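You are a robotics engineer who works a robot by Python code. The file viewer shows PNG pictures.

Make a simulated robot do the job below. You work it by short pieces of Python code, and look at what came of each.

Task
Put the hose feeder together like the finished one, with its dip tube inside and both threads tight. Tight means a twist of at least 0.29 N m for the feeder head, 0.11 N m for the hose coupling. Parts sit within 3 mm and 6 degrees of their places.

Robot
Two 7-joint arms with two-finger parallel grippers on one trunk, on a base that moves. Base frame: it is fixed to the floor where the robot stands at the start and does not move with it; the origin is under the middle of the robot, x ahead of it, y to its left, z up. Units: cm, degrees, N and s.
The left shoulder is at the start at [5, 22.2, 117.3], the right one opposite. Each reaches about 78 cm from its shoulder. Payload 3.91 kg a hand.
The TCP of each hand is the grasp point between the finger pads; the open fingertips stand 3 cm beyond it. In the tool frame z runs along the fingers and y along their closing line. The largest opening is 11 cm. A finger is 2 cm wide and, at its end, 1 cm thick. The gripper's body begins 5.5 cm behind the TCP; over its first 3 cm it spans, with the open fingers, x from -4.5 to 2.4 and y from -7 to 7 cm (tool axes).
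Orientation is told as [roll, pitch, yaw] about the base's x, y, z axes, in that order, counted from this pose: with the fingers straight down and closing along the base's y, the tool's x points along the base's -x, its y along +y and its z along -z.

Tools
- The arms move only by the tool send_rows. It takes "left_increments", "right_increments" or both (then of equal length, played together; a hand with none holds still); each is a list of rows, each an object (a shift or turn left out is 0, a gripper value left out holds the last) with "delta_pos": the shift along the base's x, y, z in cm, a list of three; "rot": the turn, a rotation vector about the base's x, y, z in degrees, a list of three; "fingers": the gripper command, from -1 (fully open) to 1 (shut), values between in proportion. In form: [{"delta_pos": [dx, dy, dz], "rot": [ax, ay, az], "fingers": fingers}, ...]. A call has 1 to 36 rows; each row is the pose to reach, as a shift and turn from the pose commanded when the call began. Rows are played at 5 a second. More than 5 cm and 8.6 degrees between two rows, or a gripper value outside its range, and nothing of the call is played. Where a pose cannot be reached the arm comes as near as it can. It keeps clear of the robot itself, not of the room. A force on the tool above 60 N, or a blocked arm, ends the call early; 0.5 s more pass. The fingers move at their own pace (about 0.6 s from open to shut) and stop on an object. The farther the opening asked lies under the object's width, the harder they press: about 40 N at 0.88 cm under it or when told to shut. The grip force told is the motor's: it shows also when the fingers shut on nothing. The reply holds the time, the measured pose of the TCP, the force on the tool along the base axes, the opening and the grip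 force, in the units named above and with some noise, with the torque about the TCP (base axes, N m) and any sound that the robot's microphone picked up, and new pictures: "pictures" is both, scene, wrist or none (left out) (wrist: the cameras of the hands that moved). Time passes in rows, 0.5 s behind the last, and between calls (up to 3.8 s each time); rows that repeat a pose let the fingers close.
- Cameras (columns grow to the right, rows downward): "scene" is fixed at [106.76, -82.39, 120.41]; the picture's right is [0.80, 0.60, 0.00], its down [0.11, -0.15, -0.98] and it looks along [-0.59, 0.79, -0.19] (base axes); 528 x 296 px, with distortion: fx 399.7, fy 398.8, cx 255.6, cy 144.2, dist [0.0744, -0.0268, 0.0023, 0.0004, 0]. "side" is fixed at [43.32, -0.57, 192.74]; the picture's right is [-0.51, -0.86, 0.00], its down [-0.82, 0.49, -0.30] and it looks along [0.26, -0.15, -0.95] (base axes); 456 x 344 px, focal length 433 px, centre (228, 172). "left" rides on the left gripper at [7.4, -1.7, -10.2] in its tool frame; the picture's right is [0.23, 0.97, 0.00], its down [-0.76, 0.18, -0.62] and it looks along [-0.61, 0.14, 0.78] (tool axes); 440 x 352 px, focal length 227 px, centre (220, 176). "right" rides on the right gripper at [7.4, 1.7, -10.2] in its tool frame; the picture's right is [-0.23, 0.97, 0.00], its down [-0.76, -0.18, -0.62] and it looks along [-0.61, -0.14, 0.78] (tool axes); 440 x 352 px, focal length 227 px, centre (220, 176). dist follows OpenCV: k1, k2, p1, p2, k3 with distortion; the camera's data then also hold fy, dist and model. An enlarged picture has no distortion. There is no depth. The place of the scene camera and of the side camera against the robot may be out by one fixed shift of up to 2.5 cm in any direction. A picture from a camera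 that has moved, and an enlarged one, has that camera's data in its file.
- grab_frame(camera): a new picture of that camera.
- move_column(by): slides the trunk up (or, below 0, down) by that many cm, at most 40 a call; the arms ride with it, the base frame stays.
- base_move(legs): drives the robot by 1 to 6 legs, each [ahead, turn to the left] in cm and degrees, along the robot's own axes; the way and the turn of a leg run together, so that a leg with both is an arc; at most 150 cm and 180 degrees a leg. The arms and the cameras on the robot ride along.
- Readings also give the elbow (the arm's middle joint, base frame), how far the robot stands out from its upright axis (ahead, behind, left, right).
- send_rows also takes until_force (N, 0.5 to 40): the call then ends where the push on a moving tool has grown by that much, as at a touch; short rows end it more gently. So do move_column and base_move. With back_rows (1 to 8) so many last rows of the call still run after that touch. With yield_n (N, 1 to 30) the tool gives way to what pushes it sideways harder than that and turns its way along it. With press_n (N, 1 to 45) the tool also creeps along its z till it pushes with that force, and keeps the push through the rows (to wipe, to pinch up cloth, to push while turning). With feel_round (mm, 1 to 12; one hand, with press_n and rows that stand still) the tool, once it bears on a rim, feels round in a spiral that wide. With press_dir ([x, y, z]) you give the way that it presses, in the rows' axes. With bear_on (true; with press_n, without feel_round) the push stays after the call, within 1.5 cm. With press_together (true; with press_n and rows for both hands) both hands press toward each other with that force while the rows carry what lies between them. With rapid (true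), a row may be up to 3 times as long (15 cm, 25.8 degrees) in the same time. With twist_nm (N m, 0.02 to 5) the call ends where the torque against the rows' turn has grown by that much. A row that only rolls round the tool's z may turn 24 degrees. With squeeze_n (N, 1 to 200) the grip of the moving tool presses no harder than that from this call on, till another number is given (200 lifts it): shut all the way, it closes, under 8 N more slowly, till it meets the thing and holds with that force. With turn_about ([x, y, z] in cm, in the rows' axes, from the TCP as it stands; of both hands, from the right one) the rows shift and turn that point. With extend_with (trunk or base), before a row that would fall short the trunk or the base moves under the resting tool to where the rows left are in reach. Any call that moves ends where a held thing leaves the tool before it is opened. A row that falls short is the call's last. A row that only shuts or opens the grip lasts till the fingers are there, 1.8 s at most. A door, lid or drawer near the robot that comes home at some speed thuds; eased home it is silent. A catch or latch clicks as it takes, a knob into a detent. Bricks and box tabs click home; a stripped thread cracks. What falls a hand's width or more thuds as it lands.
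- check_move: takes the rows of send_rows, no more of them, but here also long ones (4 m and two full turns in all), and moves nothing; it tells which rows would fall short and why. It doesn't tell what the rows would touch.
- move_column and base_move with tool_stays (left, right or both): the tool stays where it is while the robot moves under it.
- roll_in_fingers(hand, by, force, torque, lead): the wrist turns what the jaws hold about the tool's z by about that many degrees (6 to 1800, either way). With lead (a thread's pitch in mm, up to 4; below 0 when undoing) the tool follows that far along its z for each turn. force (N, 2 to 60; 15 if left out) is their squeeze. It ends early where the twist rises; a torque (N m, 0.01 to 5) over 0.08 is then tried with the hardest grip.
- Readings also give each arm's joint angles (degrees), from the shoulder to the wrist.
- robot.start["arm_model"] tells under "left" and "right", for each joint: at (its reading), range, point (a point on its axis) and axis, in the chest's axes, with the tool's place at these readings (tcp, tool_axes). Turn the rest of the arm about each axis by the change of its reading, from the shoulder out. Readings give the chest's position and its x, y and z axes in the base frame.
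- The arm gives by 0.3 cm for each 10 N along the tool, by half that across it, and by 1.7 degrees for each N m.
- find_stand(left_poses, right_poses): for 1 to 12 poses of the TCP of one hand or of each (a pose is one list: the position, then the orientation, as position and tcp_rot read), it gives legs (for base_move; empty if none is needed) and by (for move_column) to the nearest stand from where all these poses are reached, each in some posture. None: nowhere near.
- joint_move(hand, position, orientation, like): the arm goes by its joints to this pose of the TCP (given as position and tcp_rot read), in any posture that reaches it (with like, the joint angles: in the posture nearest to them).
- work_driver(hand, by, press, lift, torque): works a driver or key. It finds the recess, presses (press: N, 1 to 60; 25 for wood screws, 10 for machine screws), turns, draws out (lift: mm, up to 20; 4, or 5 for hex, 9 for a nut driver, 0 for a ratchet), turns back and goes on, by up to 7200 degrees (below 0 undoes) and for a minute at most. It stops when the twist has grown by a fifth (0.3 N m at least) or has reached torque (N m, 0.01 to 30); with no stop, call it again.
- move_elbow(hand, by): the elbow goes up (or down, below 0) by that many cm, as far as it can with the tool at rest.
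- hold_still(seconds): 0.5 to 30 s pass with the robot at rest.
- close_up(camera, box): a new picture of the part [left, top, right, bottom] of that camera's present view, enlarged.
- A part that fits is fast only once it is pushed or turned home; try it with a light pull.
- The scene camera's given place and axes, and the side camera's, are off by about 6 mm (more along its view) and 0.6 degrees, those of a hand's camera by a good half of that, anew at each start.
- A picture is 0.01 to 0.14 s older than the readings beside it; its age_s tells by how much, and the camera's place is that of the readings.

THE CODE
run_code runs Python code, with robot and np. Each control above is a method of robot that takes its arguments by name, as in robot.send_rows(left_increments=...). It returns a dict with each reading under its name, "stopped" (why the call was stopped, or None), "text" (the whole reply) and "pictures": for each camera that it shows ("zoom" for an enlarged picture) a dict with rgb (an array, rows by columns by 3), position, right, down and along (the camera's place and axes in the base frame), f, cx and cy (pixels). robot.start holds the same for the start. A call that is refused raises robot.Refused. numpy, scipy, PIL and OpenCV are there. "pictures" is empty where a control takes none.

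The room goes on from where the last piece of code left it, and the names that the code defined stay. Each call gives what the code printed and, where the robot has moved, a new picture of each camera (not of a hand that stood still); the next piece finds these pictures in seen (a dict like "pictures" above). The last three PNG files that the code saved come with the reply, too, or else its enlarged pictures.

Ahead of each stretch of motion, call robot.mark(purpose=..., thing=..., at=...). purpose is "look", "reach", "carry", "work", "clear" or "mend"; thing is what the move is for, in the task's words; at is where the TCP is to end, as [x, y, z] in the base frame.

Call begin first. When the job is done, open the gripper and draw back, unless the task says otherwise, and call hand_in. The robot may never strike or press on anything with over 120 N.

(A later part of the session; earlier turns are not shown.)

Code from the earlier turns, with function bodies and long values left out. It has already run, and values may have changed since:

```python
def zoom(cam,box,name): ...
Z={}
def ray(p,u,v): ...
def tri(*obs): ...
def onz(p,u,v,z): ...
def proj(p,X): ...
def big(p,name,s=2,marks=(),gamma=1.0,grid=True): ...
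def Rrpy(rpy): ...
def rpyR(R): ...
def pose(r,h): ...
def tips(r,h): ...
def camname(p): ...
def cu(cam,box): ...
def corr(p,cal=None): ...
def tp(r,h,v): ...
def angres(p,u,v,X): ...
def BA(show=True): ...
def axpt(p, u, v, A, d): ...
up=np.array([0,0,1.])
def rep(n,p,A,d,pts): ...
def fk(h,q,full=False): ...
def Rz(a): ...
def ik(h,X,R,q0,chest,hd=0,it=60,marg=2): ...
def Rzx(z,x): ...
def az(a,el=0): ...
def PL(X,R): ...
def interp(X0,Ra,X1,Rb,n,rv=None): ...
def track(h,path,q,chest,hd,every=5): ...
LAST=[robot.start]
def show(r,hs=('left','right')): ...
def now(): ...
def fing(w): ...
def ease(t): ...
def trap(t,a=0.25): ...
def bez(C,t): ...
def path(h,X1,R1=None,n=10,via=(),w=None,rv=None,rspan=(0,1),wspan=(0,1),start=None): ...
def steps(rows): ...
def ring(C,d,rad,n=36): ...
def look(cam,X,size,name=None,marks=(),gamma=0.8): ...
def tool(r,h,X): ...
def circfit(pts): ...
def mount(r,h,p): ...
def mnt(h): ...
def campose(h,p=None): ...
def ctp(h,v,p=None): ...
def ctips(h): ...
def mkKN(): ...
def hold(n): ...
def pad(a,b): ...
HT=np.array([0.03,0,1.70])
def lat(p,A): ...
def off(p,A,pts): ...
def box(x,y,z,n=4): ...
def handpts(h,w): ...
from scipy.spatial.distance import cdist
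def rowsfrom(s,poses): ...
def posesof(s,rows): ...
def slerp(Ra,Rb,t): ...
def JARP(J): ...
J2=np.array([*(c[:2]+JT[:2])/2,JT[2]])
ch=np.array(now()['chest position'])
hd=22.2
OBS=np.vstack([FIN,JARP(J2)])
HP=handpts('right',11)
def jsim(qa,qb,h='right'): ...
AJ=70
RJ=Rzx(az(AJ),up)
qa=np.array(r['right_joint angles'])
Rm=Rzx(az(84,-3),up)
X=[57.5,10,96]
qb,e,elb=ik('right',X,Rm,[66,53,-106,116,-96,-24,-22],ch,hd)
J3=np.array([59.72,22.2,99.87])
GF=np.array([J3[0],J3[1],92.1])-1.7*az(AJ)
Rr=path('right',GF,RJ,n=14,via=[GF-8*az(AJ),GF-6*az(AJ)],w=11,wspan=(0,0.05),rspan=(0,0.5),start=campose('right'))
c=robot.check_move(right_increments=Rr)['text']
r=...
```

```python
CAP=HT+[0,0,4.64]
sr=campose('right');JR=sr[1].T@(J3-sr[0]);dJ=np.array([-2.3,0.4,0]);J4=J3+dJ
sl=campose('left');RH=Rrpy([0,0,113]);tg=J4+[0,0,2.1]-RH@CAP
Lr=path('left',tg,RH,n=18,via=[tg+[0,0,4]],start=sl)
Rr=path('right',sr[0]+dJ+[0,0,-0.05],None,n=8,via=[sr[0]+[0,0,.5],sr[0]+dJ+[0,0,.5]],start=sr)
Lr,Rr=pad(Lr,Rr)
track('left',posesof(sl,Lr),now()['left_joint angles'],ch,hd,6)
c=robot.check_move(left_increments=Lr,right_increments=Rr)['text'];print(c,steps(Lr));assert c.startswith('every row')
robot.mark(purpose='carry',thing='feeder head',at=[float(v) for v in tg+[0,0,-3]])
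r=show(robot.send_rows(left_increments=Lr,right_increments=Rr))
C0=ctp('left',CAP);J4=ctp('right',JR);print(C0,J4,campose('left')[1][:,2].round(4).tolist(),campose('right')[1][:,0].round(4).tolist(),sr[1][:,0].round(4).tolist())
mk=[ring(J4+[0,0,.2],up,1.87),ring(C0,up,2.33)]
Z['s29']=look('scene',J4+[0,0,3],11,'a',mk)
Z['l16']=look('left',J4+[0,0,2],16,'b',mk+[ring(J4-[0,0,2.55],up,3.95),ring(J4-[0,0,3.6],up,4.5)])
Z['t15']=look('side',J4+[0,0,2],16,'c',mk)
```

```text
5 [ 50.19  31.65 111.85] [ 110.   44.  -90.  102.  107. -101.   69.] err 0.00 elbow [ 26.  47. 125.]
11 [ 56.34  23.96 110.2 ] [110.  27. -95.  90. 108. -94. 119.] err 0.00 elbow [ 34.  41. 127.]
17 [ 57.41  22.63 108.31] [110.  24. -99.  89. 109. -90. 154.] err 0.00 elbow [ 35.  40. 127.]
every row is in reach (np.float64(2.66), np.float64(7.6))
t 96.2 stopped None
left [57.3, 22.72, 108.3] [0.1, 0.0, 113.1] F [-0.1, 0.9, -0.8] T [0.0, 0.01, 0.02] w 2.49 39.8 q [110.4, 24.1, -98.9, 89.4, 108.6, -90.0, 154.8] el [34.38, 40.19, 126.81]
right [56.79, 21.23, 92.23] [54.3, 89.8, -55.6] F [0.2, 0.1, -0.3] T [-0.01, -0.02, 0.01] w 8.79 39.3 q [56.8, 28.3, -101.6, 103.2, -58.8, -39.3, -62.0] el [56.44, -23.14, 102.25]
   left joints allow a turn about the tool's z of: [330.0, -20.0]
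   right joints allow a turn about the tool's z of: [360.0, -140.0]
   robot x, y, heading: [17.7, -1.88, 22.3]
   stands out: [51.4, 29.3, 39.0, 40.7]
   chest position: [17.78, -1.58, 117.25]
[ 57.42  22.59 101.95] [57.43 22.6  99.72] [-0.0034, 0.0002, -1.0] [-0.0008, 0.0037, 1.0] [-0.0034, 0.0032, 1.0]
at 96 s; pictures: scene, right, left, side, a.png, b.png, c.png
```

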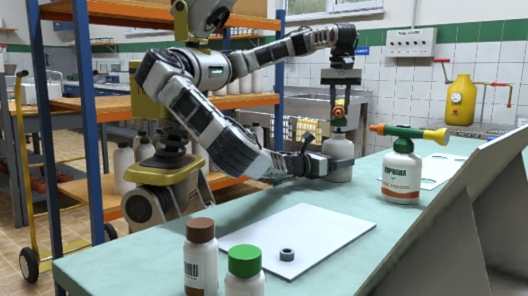

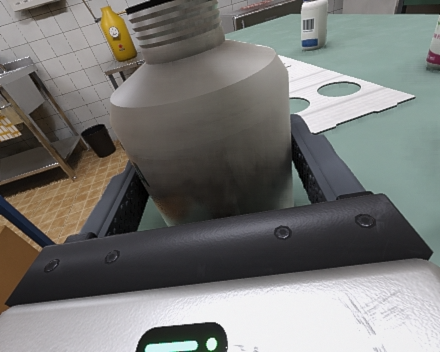

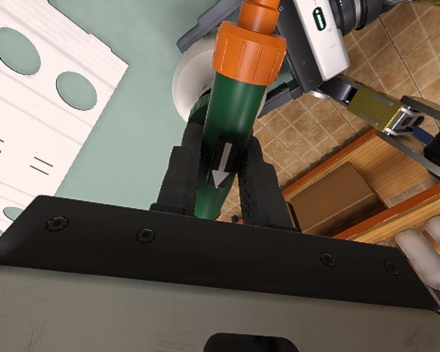

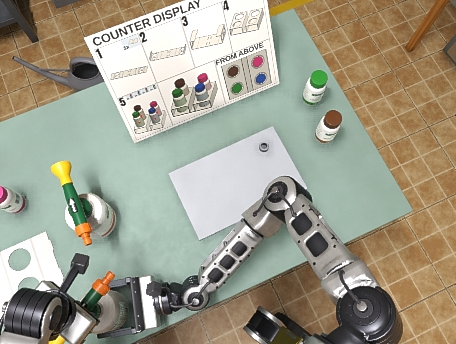

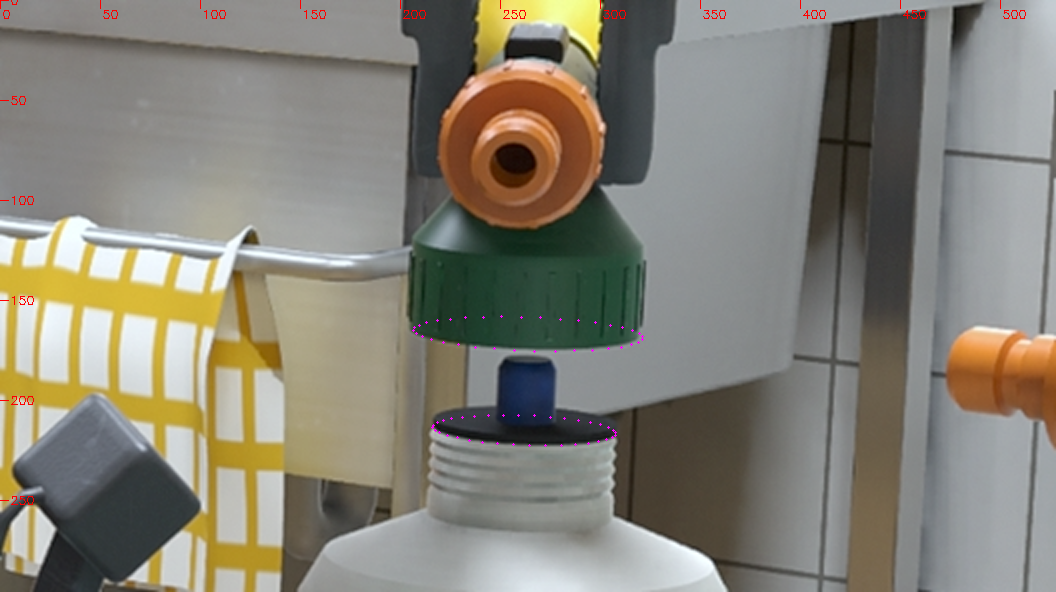

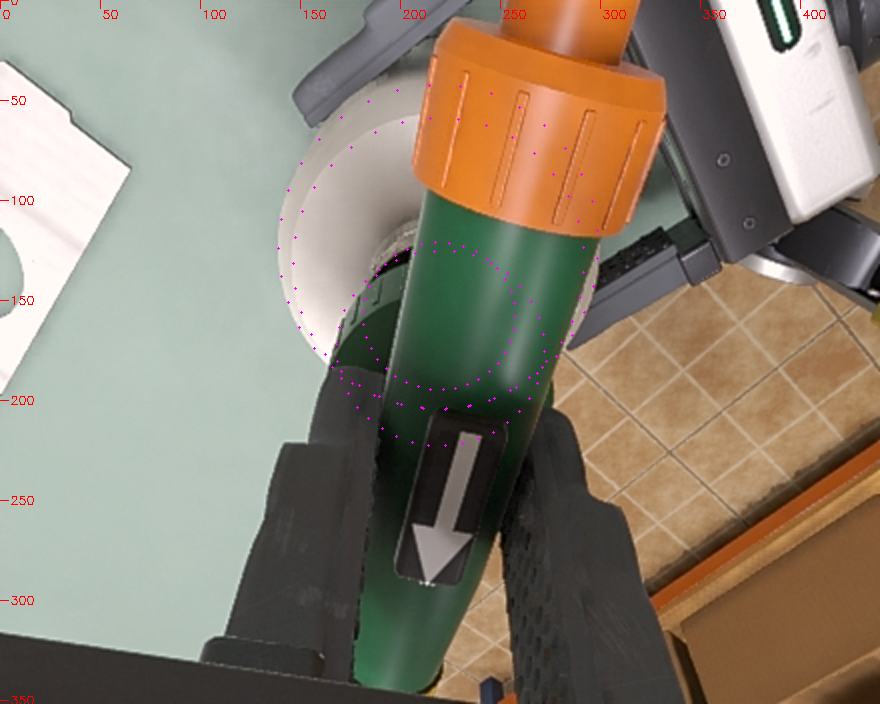

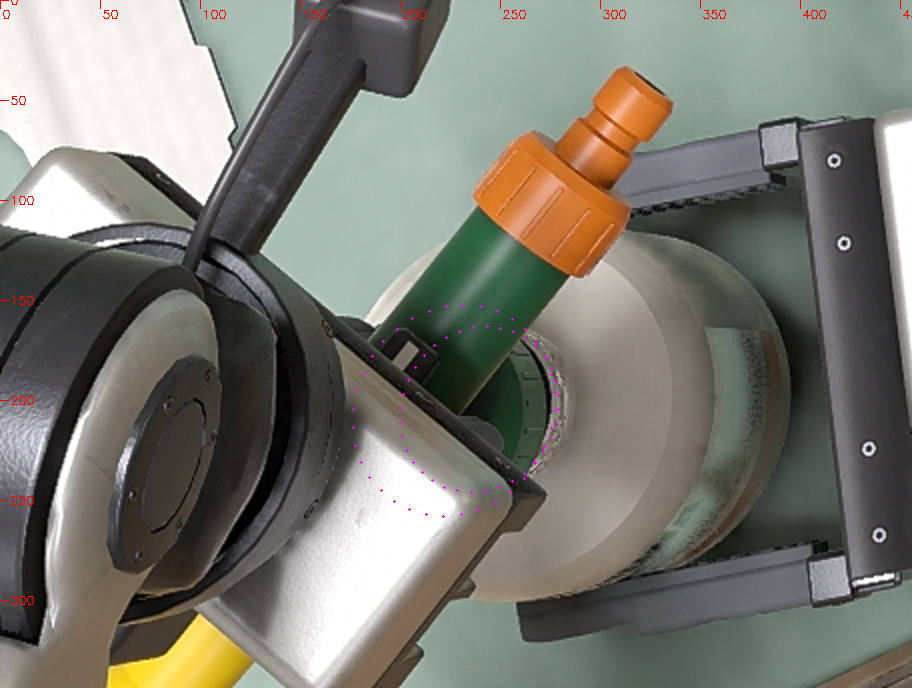

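```python
J4[2]=99.87
Z['l17']=cu('left',[165,35,275,123]);big(corr(Z['l17']),'a',gamma=0.7,marks=[ring(J4+[0,0,.1],up,1.87,24),ring(C0,up,2.35,24),ring(J4-[0,0,2.55],up,3.95,24)])
Z['t16']=look('side',J4+[0,-1,1],5,'b',[ring(J4+[0,0,.0],up,1.87,12),ring(C0,up,2.35,12),ring(J4-[0,0,2.55],up,3.95,24),ctp('left',HT+[8.85,0,0])])
Z['r16']=cu('right',[95,0,295,160]);big(corr(Z['r16']),'c',gamma=0.7,marks=[ring(J4,up,1.87,24),ring(J4-[0,0,2.55],up,3.95,24)])
```

```text
at 96 s; pictures: a.png, b.png, c.png
```

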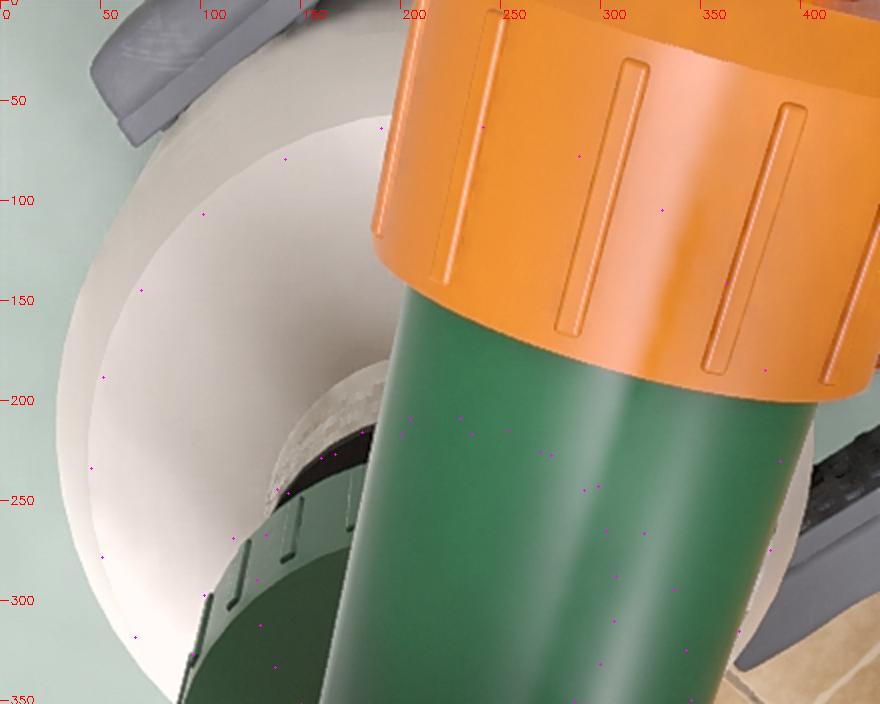

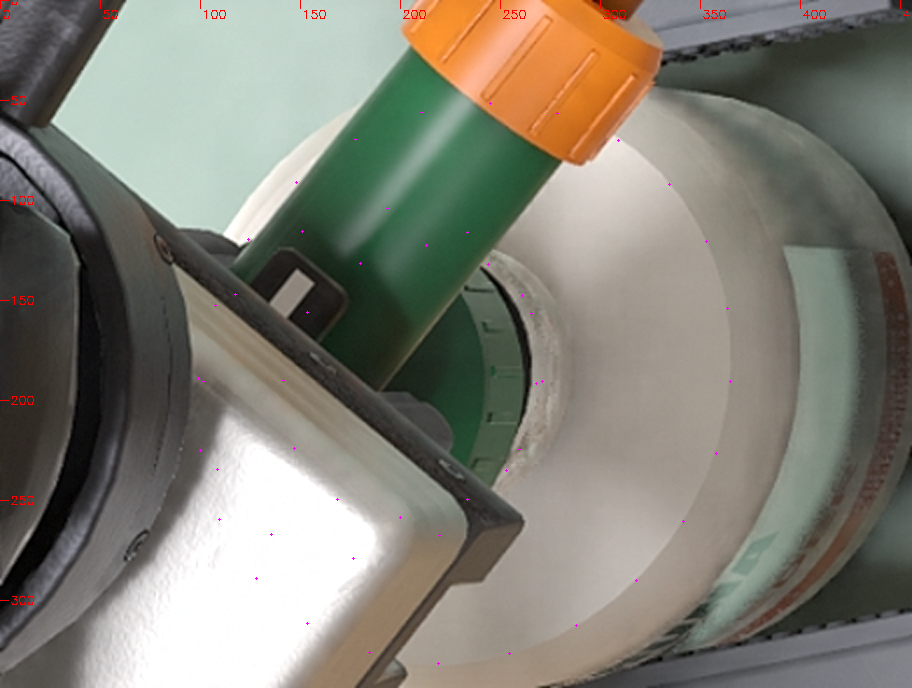

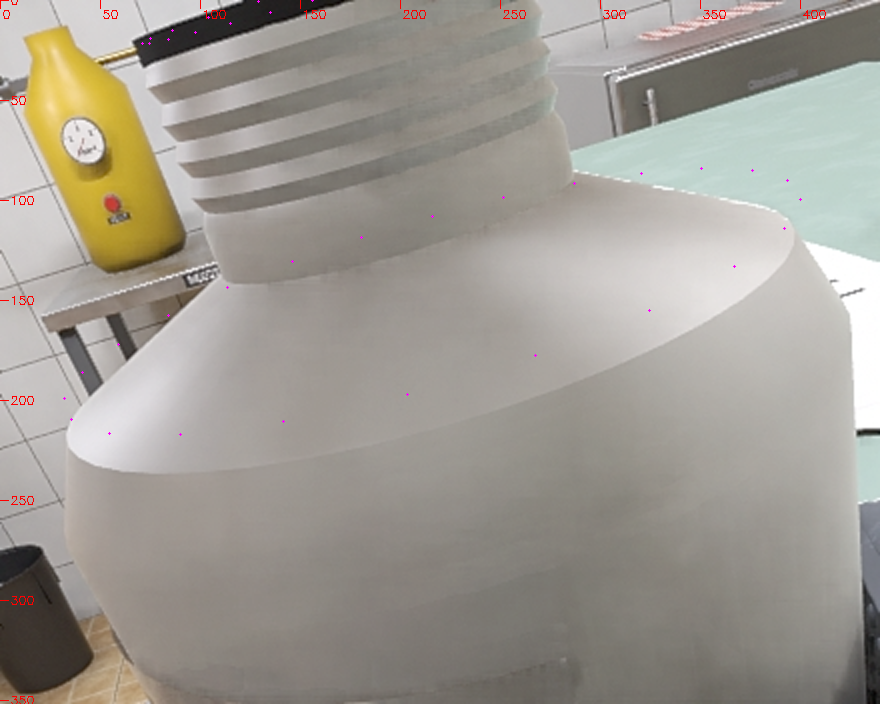

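```python
rep('crests',Z['r16'],J4,up,[(u/2,v/2) for u,v in [(146,88),(161,128),(176,164),(190,198)]])
Lr=[{'delta_pos':[0.035,-0.08,-z]} for z in (0.2,0.55,0.95,1.35,1.7,2.0,2.25,2.5,2.7,2.85,3.0,3.12,3.24,3.36,3.48,3.6,3.72)]
r=show(robot.send_rows(left_increments=Lr,until_force=4))
C0=ctp('left',CAP);print(C0,J4)
Z['s30']=look('scene',J4+[0,0,1],10,'a')
Z['r17']=cu('right',[95,0,295,160]);big(corr(Z['r17']),'b',gamma=0.7)
```

```text
crests [(-1.99, -0.31), (-2.0, -0.63), (-2.0, -0.93), (-2.0, -1.22)]
t 99.5 stopped stopped in row 14 (left hand): the force on the tool changed by as much as was asked; the commanded pose now lies on the row's line, as far along as the tool got
left [57.41, 22.63, 105.39] [0.1, 0.1, 113.0] F [0.7, -0.3, 1.2] T [-0.06, 0.0, -0.04] w 2.49 40.1 q [107.4, 24.4, -100.0, 91.0, 105.8, -87.1, 155.6] el [34.48, 40.72, 125.41]
right [56.76, 21.26, 92.23] [63.0, 89.8, -46.8] F [-0.8, -0.3, -0.9] T [0.02, -0.01, 0.06] w 8.79 39.2 q [56.8, 28.2, -101.6, 103.2, -58.9, -39.3, -62.0] el [56.43, -22.94, 102.02]
   left joints allow a turn about the tool's z of: [330.0, -20.0]
   robot x, y, heading: [17.7, -1.88, 22.3]
   stands out: [51.4, 29.3, 39.1, 40.6]
   chest position: [17.78, -1.58, 117.24]
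   stopped in row 14 (left hand): the force on the tool changed by as much as was asked; the commanded pose now lies on the row's line, as far along as the tool got
[57.41 22.5  99.16] [57.43 22.6  99.87]
at 99 s; pictures: scene, right, left, side, a.png, b.png
```

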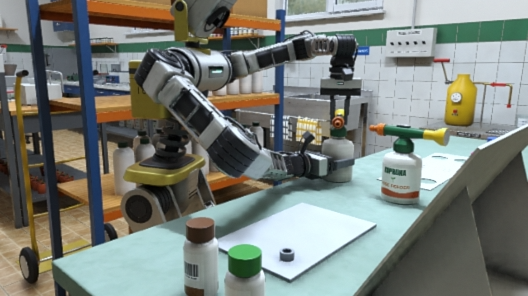

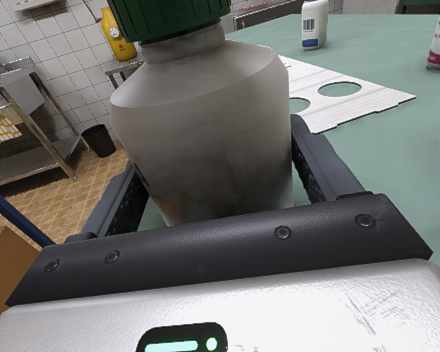

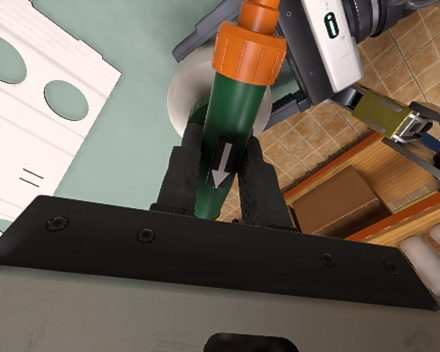

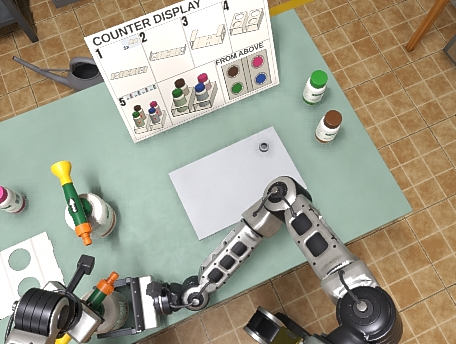

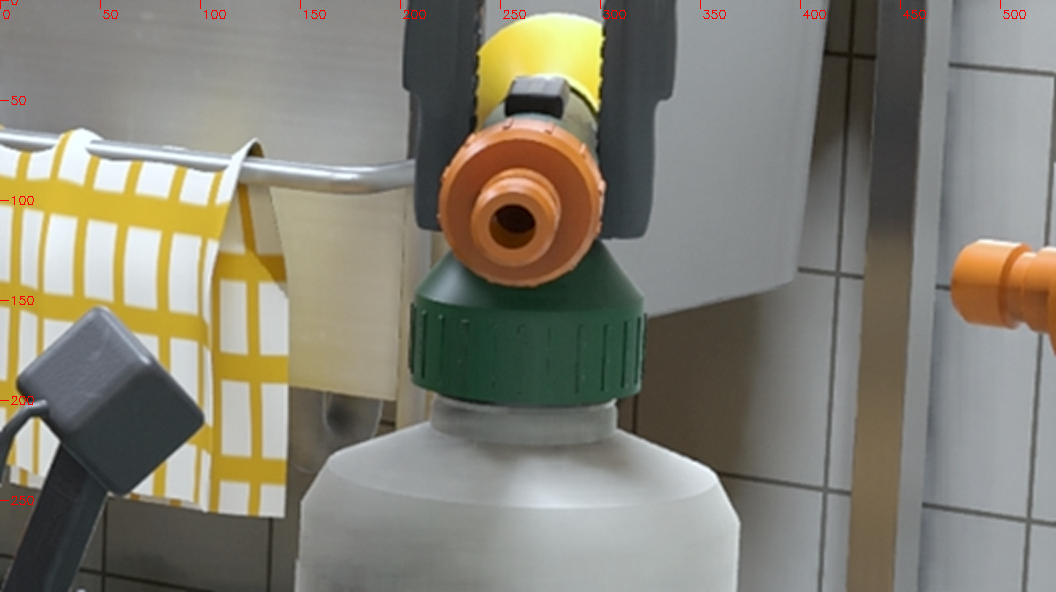

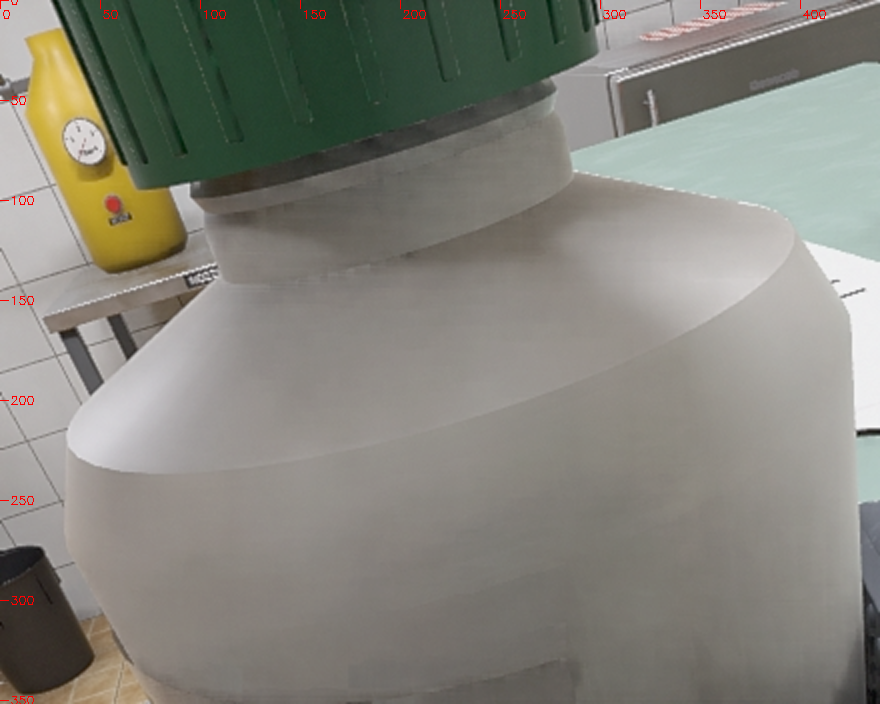

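```python
def screw(deg,n,pre=0.12,a=0.15):
    return [{'delta_pos':[0,0,-pre*min(1,i/2)-0.3*deg*trap(i/n,a)/360],'rot':[0,0,-deg*trap(i/n,a)]} for i in range(1,n+1)]
Lr=screw(318,24)
c=robot.check_move(left_increments=Lr)['text'];print(c,steps(Lr));assert c.startswith('every row')
robot.mark(purpose='work',thing='feeder head',at=[57.4,22.6,104.9])
r=show(robot.send_rows(left_increments=Lr,twist_nm=0.2))
C0=ctp('left',CAP);print(C0,J4)
Z['s31']=look('scene',J4+[0,0,1],14,'a')
Z['r18']=cu('right',[95,0,295,160]);big(corr(Z['r18']),'b',gamma=0.7)
```

```text
every row is in reach (np.float64(0.07), np.float64(15.6))
t 104.5 stopped None
left [57.28, 22.63, 105.11] [0.0, 0.1, 155.0] F [0.3, 0.6, 2.5] T [-0.21, -0.11, 0.03] w 2.49 39.6 q [95.6, 24.9, -84.6, 91.2, 95.2, -97.5, -160.2] el [35.55, 41.31, 119.93]
right [56.79, 21.15, 92.27] [72.9, 89.9, -36.8] F [-0.9, -1.3, -0.7] T [0.07, -0.01, 0.03] w 8.79 39.9 q [56.7, 28.2, -101.6, 103.3, -58.8, -39.4, -62.1] el [56.43, -22.94, 102.02]
   left joints allow a turn about the tool's z of: [10.0, -330.0]
   robot x, y, heading: [17.7, -1.88, 22.3]
   stands out: [54.5, 29.3, 39.1, 40.7]
   chest position: [17.78, -1.6, 117.21]
[57.45 22.52 98.73] [57.43 22.6  99.87]
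at 105 s; pictures: scene, right, left, side, a.png, b.png
```

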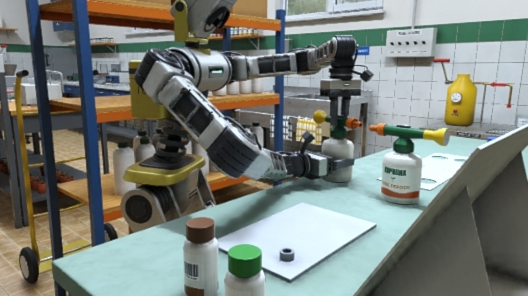

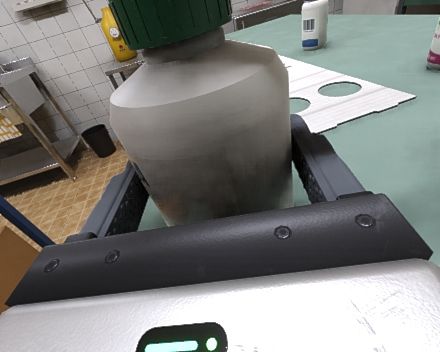

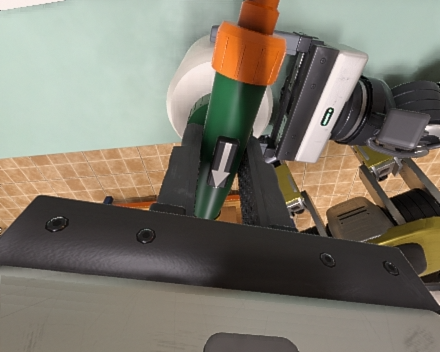

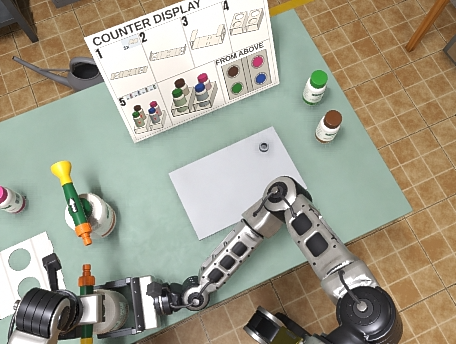

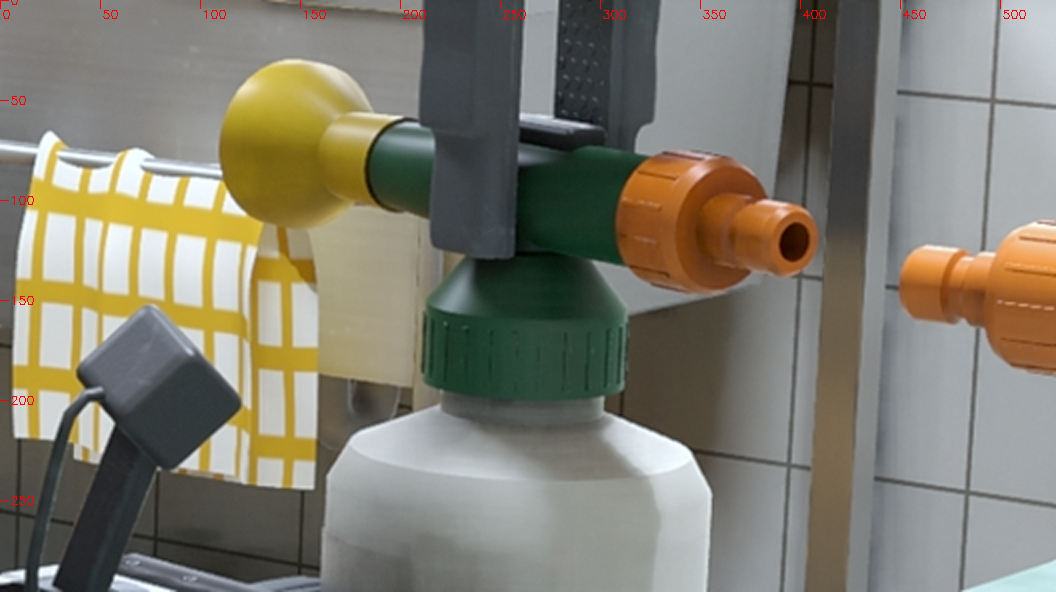

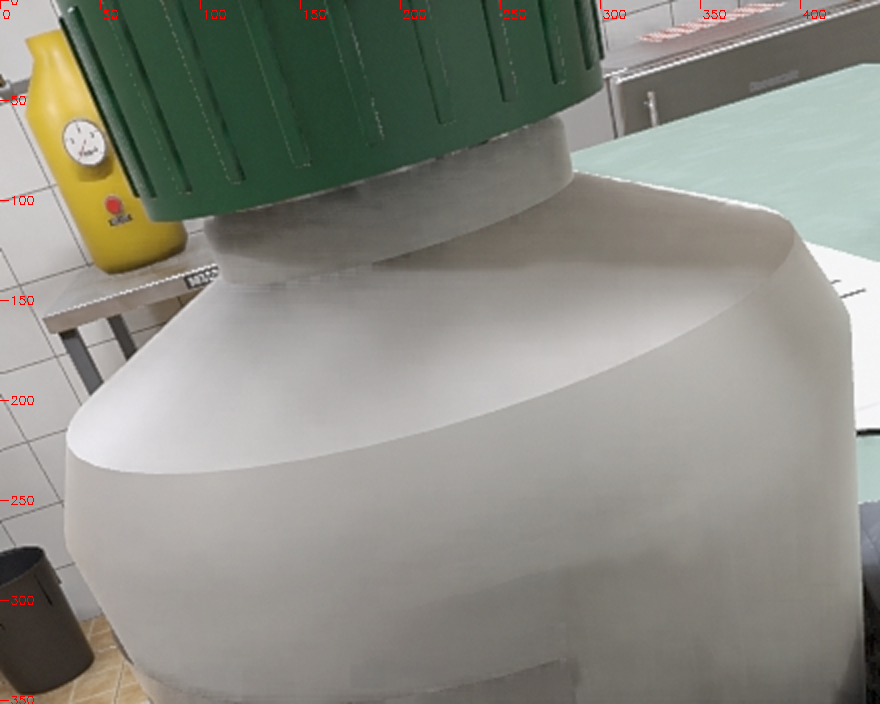

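```python
def regrip():
    rows=[{'delta_pos':[0,0,0],'fingers':fing(5.2)}]
    for z,a in [(0.8,0),(2.0,4),(3.1,12),(3.7,20),(3.7,43),(3.7,66.5),(3.7,90),(3.7,113.5),(3.7,137),(3.7,160),(3.1,168),(2.0,176),(0.8,180),(0.1,180)]:
        rows.append({'delta_pos':[0,0,z],'rot':[0,0,a]})
    rows.append(dict(rows[-1],fingers=1.0));return rows
Lr=regrip();c=robot.check_move(left_increments=Lr)['text'];print(c);assert c.startswith('every row')
r=show(robot.send_rows(left_increments=Lr))
if r['stopped'] is None and 2.3<r['left_grip_width']<2.7:
    r=show(robot.send_rows(left_increments=screw(180,20,pre=0.03),twist_nm=0.2))
C0=ctp('left',CAP);print(C0,J4)
Z['s32']=look('scene',J4+[5,0,1],16,'a')
Z['r19']=cu('right',[95,0,295,160]);big(corr(Z['r19']),'b',gamma=0.7)
```

```text
every row is in reach
t 108.6 stopped None
left [57.25, 22.67, 105.11] [0.0, -0.1, -24.9] F [0.4, 0.9, 0.4] T [-0.02, -0.01, -0.04] w 2.49 40.1 q [103.2, 25.0, -94.9, 91.4, 101.8, -90.3, 18.8] el [35.1, 41.02, 123.38]
right [56.82, 21.16, 92.27] [56.4, 89.8, -53.4] F [-0.5, -1.0, 0.6] T [-0.03, -0.01, 0.05] w 8.79 39.9 q [56.8, 28.2, -101.6, 103.3, -58.8, -39.4, -62.1] el [56.43, -22.94, 102.02]
   left joints allow a turn about the tool's z of: [190.0, -170.0]
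   robot x, y, heading: [17.7, -1.88, 22.3]
   stands out: [51.4, 29.3, 39.1, 40.6]
   chest position: [17.78, -1.59, 117.24]
t 113.0 stopped None
left [57.24, 22.59, 104.94] [0.1, -0.1, 154.7] F [-0.4, -1.1, 2.4] T [0.04, 0.01, 0.06] w 2.49 40.1 q [96.7, 25.0, -86.7, 91.2, 96.3, -96.1, -160.8] el [35.54, 41.29, 120.66]
right [56.82, 21.16, 92.27] [61.2, 89.7, -48.7] F [-0.2, -0.7, -0.5] T [-0.03, 0.02, -0.05] w 8.79 40.1 q [56.6, 28.1, -101.6, 103.1, -59.0, -39.4, -62.0] el [56.44, -23.24, 102.03]
   left joints allow a turn about the tool's z of: [10.0, -350.0]
   robot x, y, heading: [17.7, -1.88, 22.3]
   stands out: [54.5, 29.3, 39.0, 40.6]
   chest position: [17.81, -1.48, 117.35]
[57.37 22.56 98.61] [57.43 22.6  99.87]
at 113 s; pictures: scene, right, side, a.png, b.png
```

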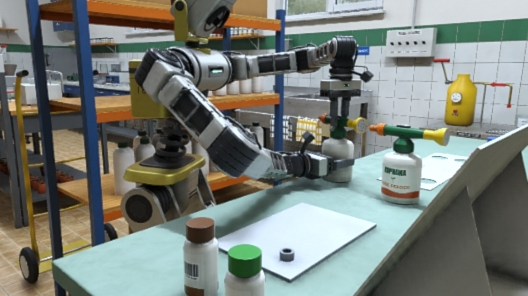

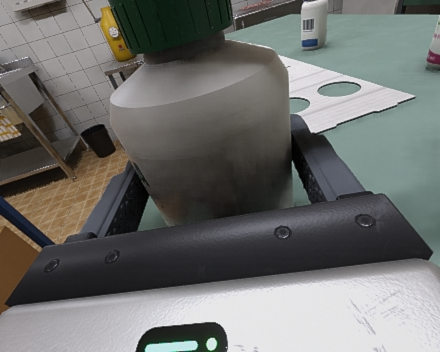

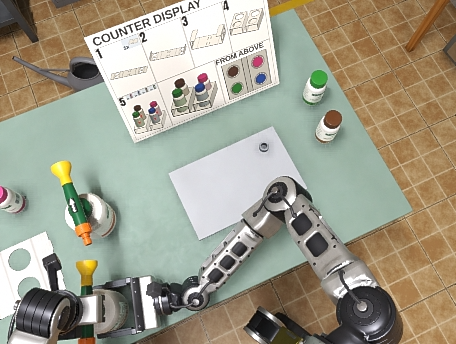

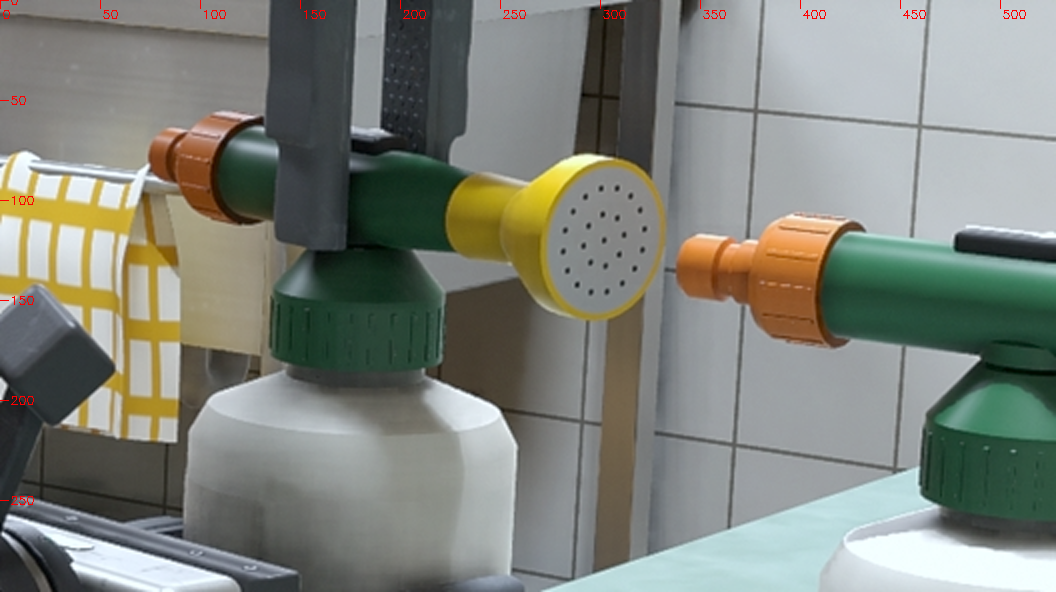

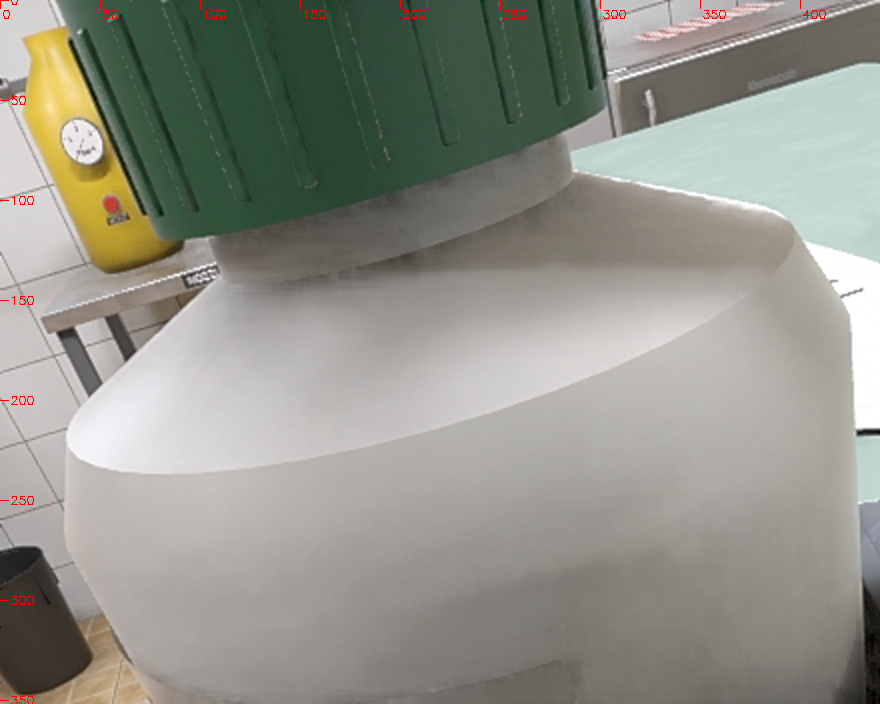

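```python
r=show(robot.send_rows(left_increments=regrip()))
if r['stopped'] is None and 2.3<r['left_grip_width']<2.7:
    r=show(robot.send_rows(left_increments=screw(180,36,pre=0.03,a=0.06),twist_nm=0.25))
C0=ctp('left',CAP);print(C0,J4)
Z['s33']=look('scene',J4+[5,0,1],16,'a')
Z['r20']=cu('right',[95,0,295,160]);big(corr(Z['r20']),'b',gamma=0.7)
```

```text
t 117.5 stopped None
left [57.27, 22.59, 104.99] [0.0, 0.0, -25.0] F [0.7, -0.4, -0.1] T [0.01, -0.02, 0.0] w 2.49 39.7 q [105.2, 24.7, -97.7, 91.1, 103.9, -88.6, 18.1] el [34.95, 41.16, 124.31]
right [56.83, 21.16, 92.27] [77.4, 89.8, -32.4] F [1.0, -0.4, 0.0] T [0.05, -0.02, 0.02] w 8.79 39.7 q [56.8, 28.2, -101.5, 103.3, -58.7, -39.4, -62.2] el [56.41, -22.99, 102.03]
   left joints allow a turn about the tool's z of: [190.0, -170.0]
   robot x, y, heading: [17.7, -1.88, 22.3]
   stands out: [51.5, 29.3, 39.1, 40.7]
   chest position: [17.7, -1.58, 117.13]
t 125.0 stopped None
left [57.17, 22.69, 104.88] [-0.1, 0.1, 155.2] F [-0.7, 0.3, 0.2] T [0.02, -0.02, 0.02] w 2.49 40.6 q [97.8, 25.1, -88.2, 91.5, 97.1, -94.8, -160.3] el [35.46, 41.16, 121.17]
right [56.84, 21.16, 92.27] [70.4, 89.8, -39.5] F [0.1, -0.8, -0.1] T [0.04, 0.0, -0.03] w 8.79 39.7 q [56.7, 28.2, -101.6, 103.2, -58.9, -39.5, -62.1] el [56.41, -22.99, 102.03]
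   left joints allow a turn about the tool's z of: [10.0, -350.0]
   robot x, y, heading: [17.7, -1.88, 22.3]
   stands out: [54.5, 29.3, 39.0, 40.6]
   chest position: [17.79, -1.54, 117.18]
[57.41 22.56 98.61] [57.43 22.6  99.87]
at 125 s; pictures: scene, right, side, a.png, b.png
```

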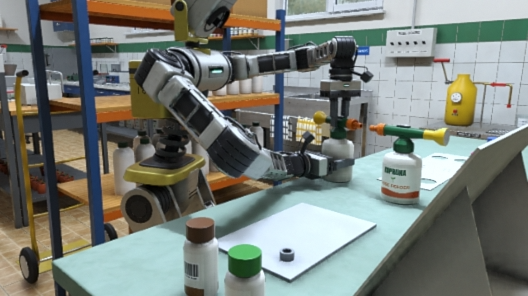

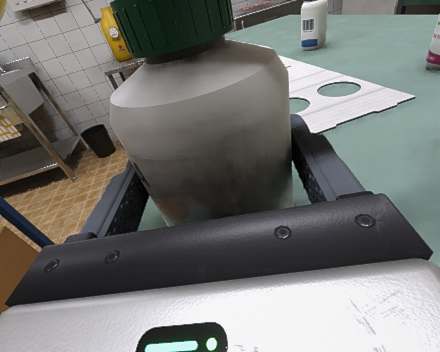

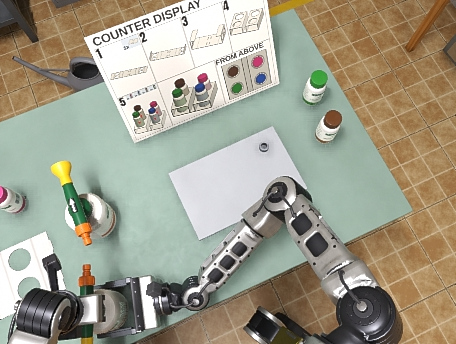

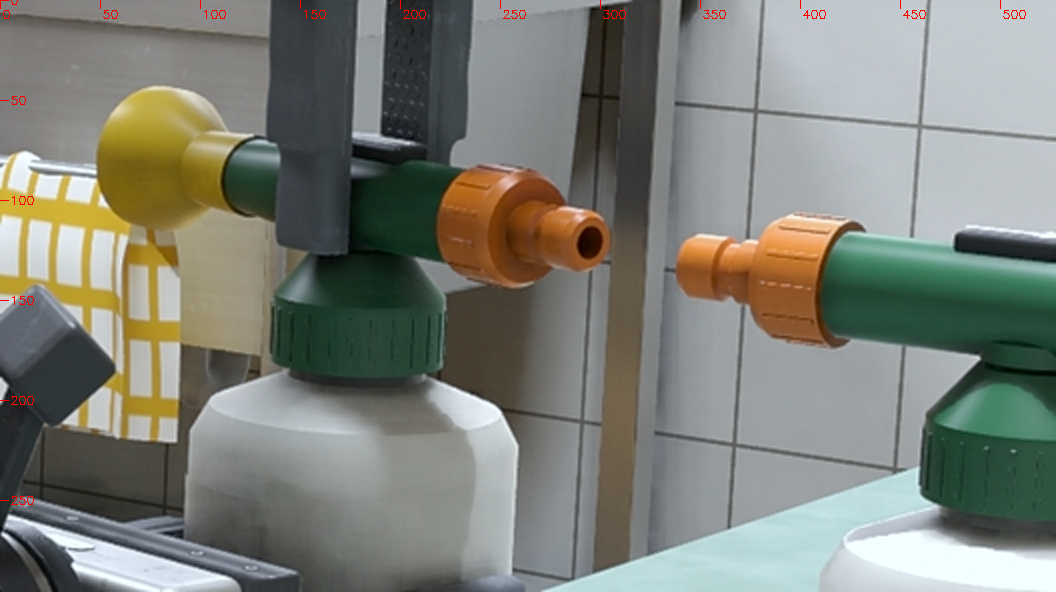

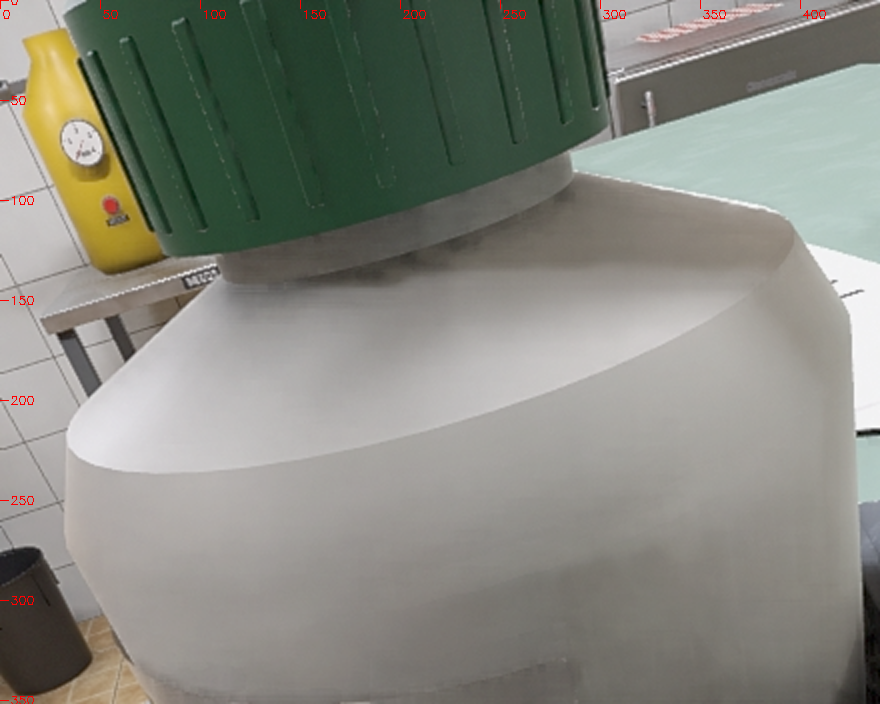

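```python
Lr=regrip();Lr[-1]['delta_pos']=Lr[-2]['delta_pos']=[0,0,0]
r=show(robot.send_rows(left_increments=Lr))
if r['stopped'] is None and 2.3<r['left_grip_width']<2.7:
    r=show(robot.send_rows(left_increments=screw(135,36,pre=0.03,a=0.05),twist_nm=0.25))
C0=ctp('left',CAP);print(C0,J4)
Z['s34']=look('scene',J4+[5,0,1],16,'a')
Z['r21']=cu('right',[95,0,295,160]);big(corr(Z['r21']),'b',gamma=0.7)
```

```text
t 129.1 stopped None
left [57.13, 22.71, 104.83] [0.0, 0.2, -25.2] F [-0.1, 0.1, 0.4] T [0.05, -0.01, 0.0] w 2.49 40.6 q [107.3, 24.4, -101.1, 91.3, 105.8, -86.2, 17.5] el [34.81, 40.88, 125.27]
right [56.83, 21.17, 92.27] [52.0, 89.7, -57.9] F [0.1, -1.2, -0.3] T [-0.08, -0.02, -0.03] w 8.79 39.6 q [56.7, 28.2, -101.6, 103.1, -58.9, -39.3, -62.0] el [56.17, -22.97, 102.25]
   left joints allow a turn about the tool's z of: [190.0, -170.0]
   robot x, y, heading: [17.7, -1.88, 22.3]
   stands out: [51.5, 29.3, 39.2, 40.6]
   chest position: [17.79, -1.54, 117.21]
t 132.6 stopped stopped in row 15 (left hand): the torque grew by the amount asked; the commanded pose is now the measured one
left [57.26, 22.55, 104.74] [-0.1, 0.2, -75.2] F [-0.1, 0.4, -0.2] T [0.0, 0.04, -0.3] w 2.49 40.4 q [104.6, 24.7, -97.4, 91.3, 103.2, -88.8, -31.8] el [35.2, 40.66, 123.72]
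right [56.8, 21.16, 92.27] [30.2, 89.8, -79.5] F [0.7, -1.3, -0.2] T [0.07, 0.01, 0.28] w 8.79 40.1 q [56.7, 28.2, -101.5, 103.3, -58.6, -39.4, -62.2] el [56.13, -23.12, 101.83]
   left joints allow a turn about the tool's z of: [140.0, -220.0]
   robot x, y, heading: [17.7, -1.89, 22.3]
   stands out: [51.6, 29.3, 39.1, 40.6]
   chest position: [17.75, -1.68, 117.23]
   stopped in row 15 (left hand): the torque grew by the amount asked; the commanded pose is now the measured one
[57.37 22.62 98.47] [57.43 22.6  99.87]
at 133 s; pictures: scene, right, left, side, a.png, b.png
```

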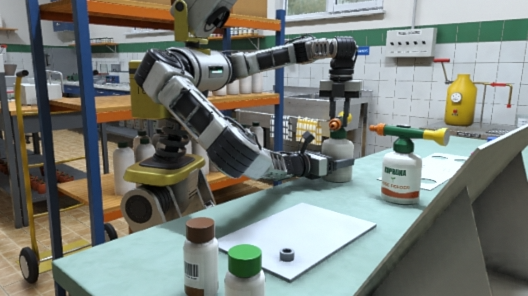

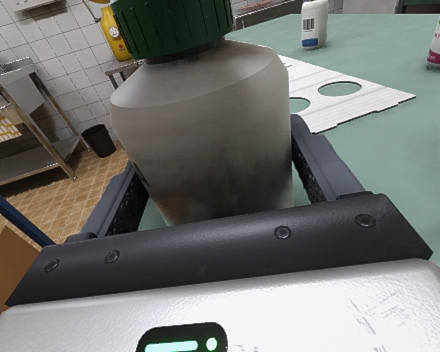

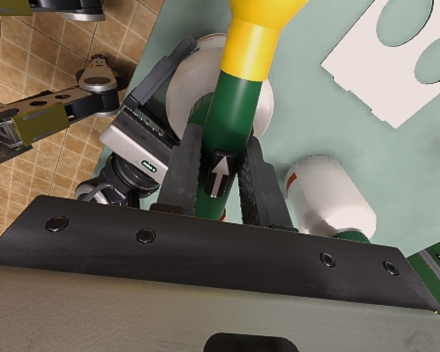

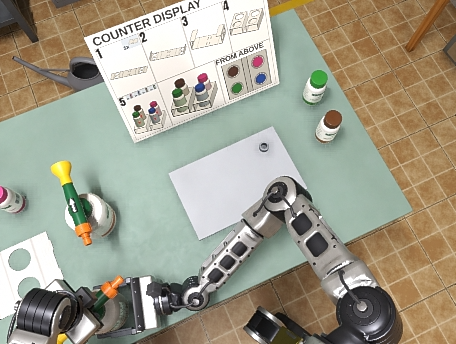

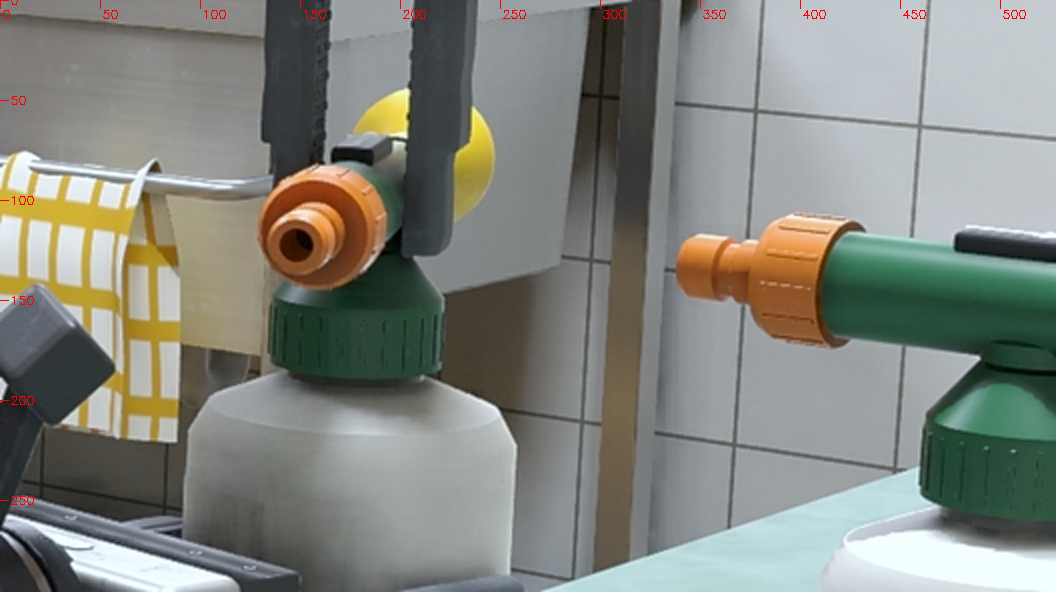

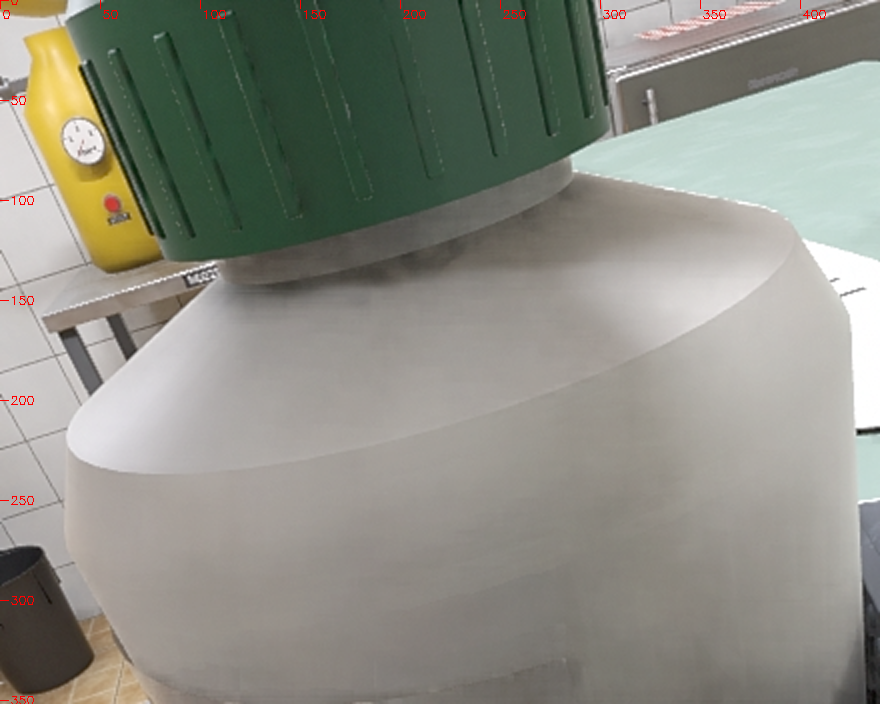

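```python
def tw(r): return (r['left_torque'][2]-r['right_torque'][2])/2
def nudge(d):
    n=max(2,int(np.ceil(d/1.5)))
    r=robot.send_rows(left_increments=[{'delta_pos':[0,0,-0.3*d*i/n/360],'rot':[0,0,-d*i/n]} for i in range(1,n+1)]);LAST[0]=r
    print(d,'yaw',r['left_tcp_rot'][2],'T',r['left_torque'],r['right_torque'],tw(r),r['stopped'],[l for l in r['text'].split('\n') if 'heard' in l]);return r
r=nudge(3)
if tw(r)<0.39: r=nudge(2)
```

```text
3 yaw -76.8 T [-0.03, 0.02, 0.49] [-0.05, -0.02, -0.44] 0.46499999999999997 None []
at 133 s; pictures: scene, right, side
```

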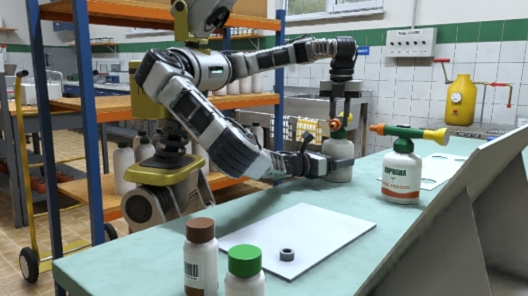

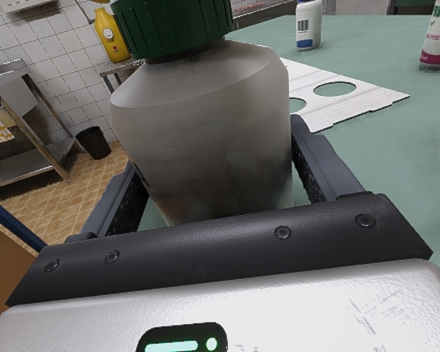

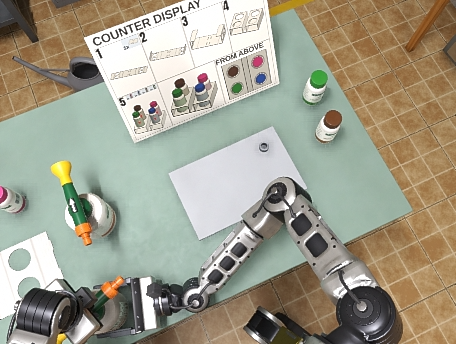

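```python
r=show(robot.hold_still(seconds=1.0));print(tw(r))
Z['r22']=cu('right',[95,0,295,160]);big(corr(Z['r22']),'b',gamma=0.7)
```

```text
t 134.2 stopped None
left [57.27, 22.73, 104.82] [0.1, 0.3, -77.0] F [0.4, 0.1, 0.4] T [-0.01, 0.01, 0.42] w 2.49 40.3 q [104.4, 24.7, -97.2, 91.2, 103.0, -88.9, -33.7] el [35.17, 40.99, 124.14]
right [56.81, 21.07, 92.32] [54.1, 89.9, -56.8] F [0.0, 0.1, 0.8] T [-0.01, -0.02, -0.41] w 8.79 39.9 q [56.5, 27.9, -101.5, 103.5, -57.4, -40.8, -63.6] el [56.22, -23.2, 101.92]
   left_mean force: [0.49, -0.38, 0.05]
   right_mean force: [-0.53, 0.02, 0.57]
   robot x, y, heading: [17.7, -1.88, 22.3]
   stands out: [51.7, 29.3, 39.1, 40.5]
   chest position: [17.76, -1.68, 117.23]
0.415
at 134 s; pictures: scene, right, side, b.png
```

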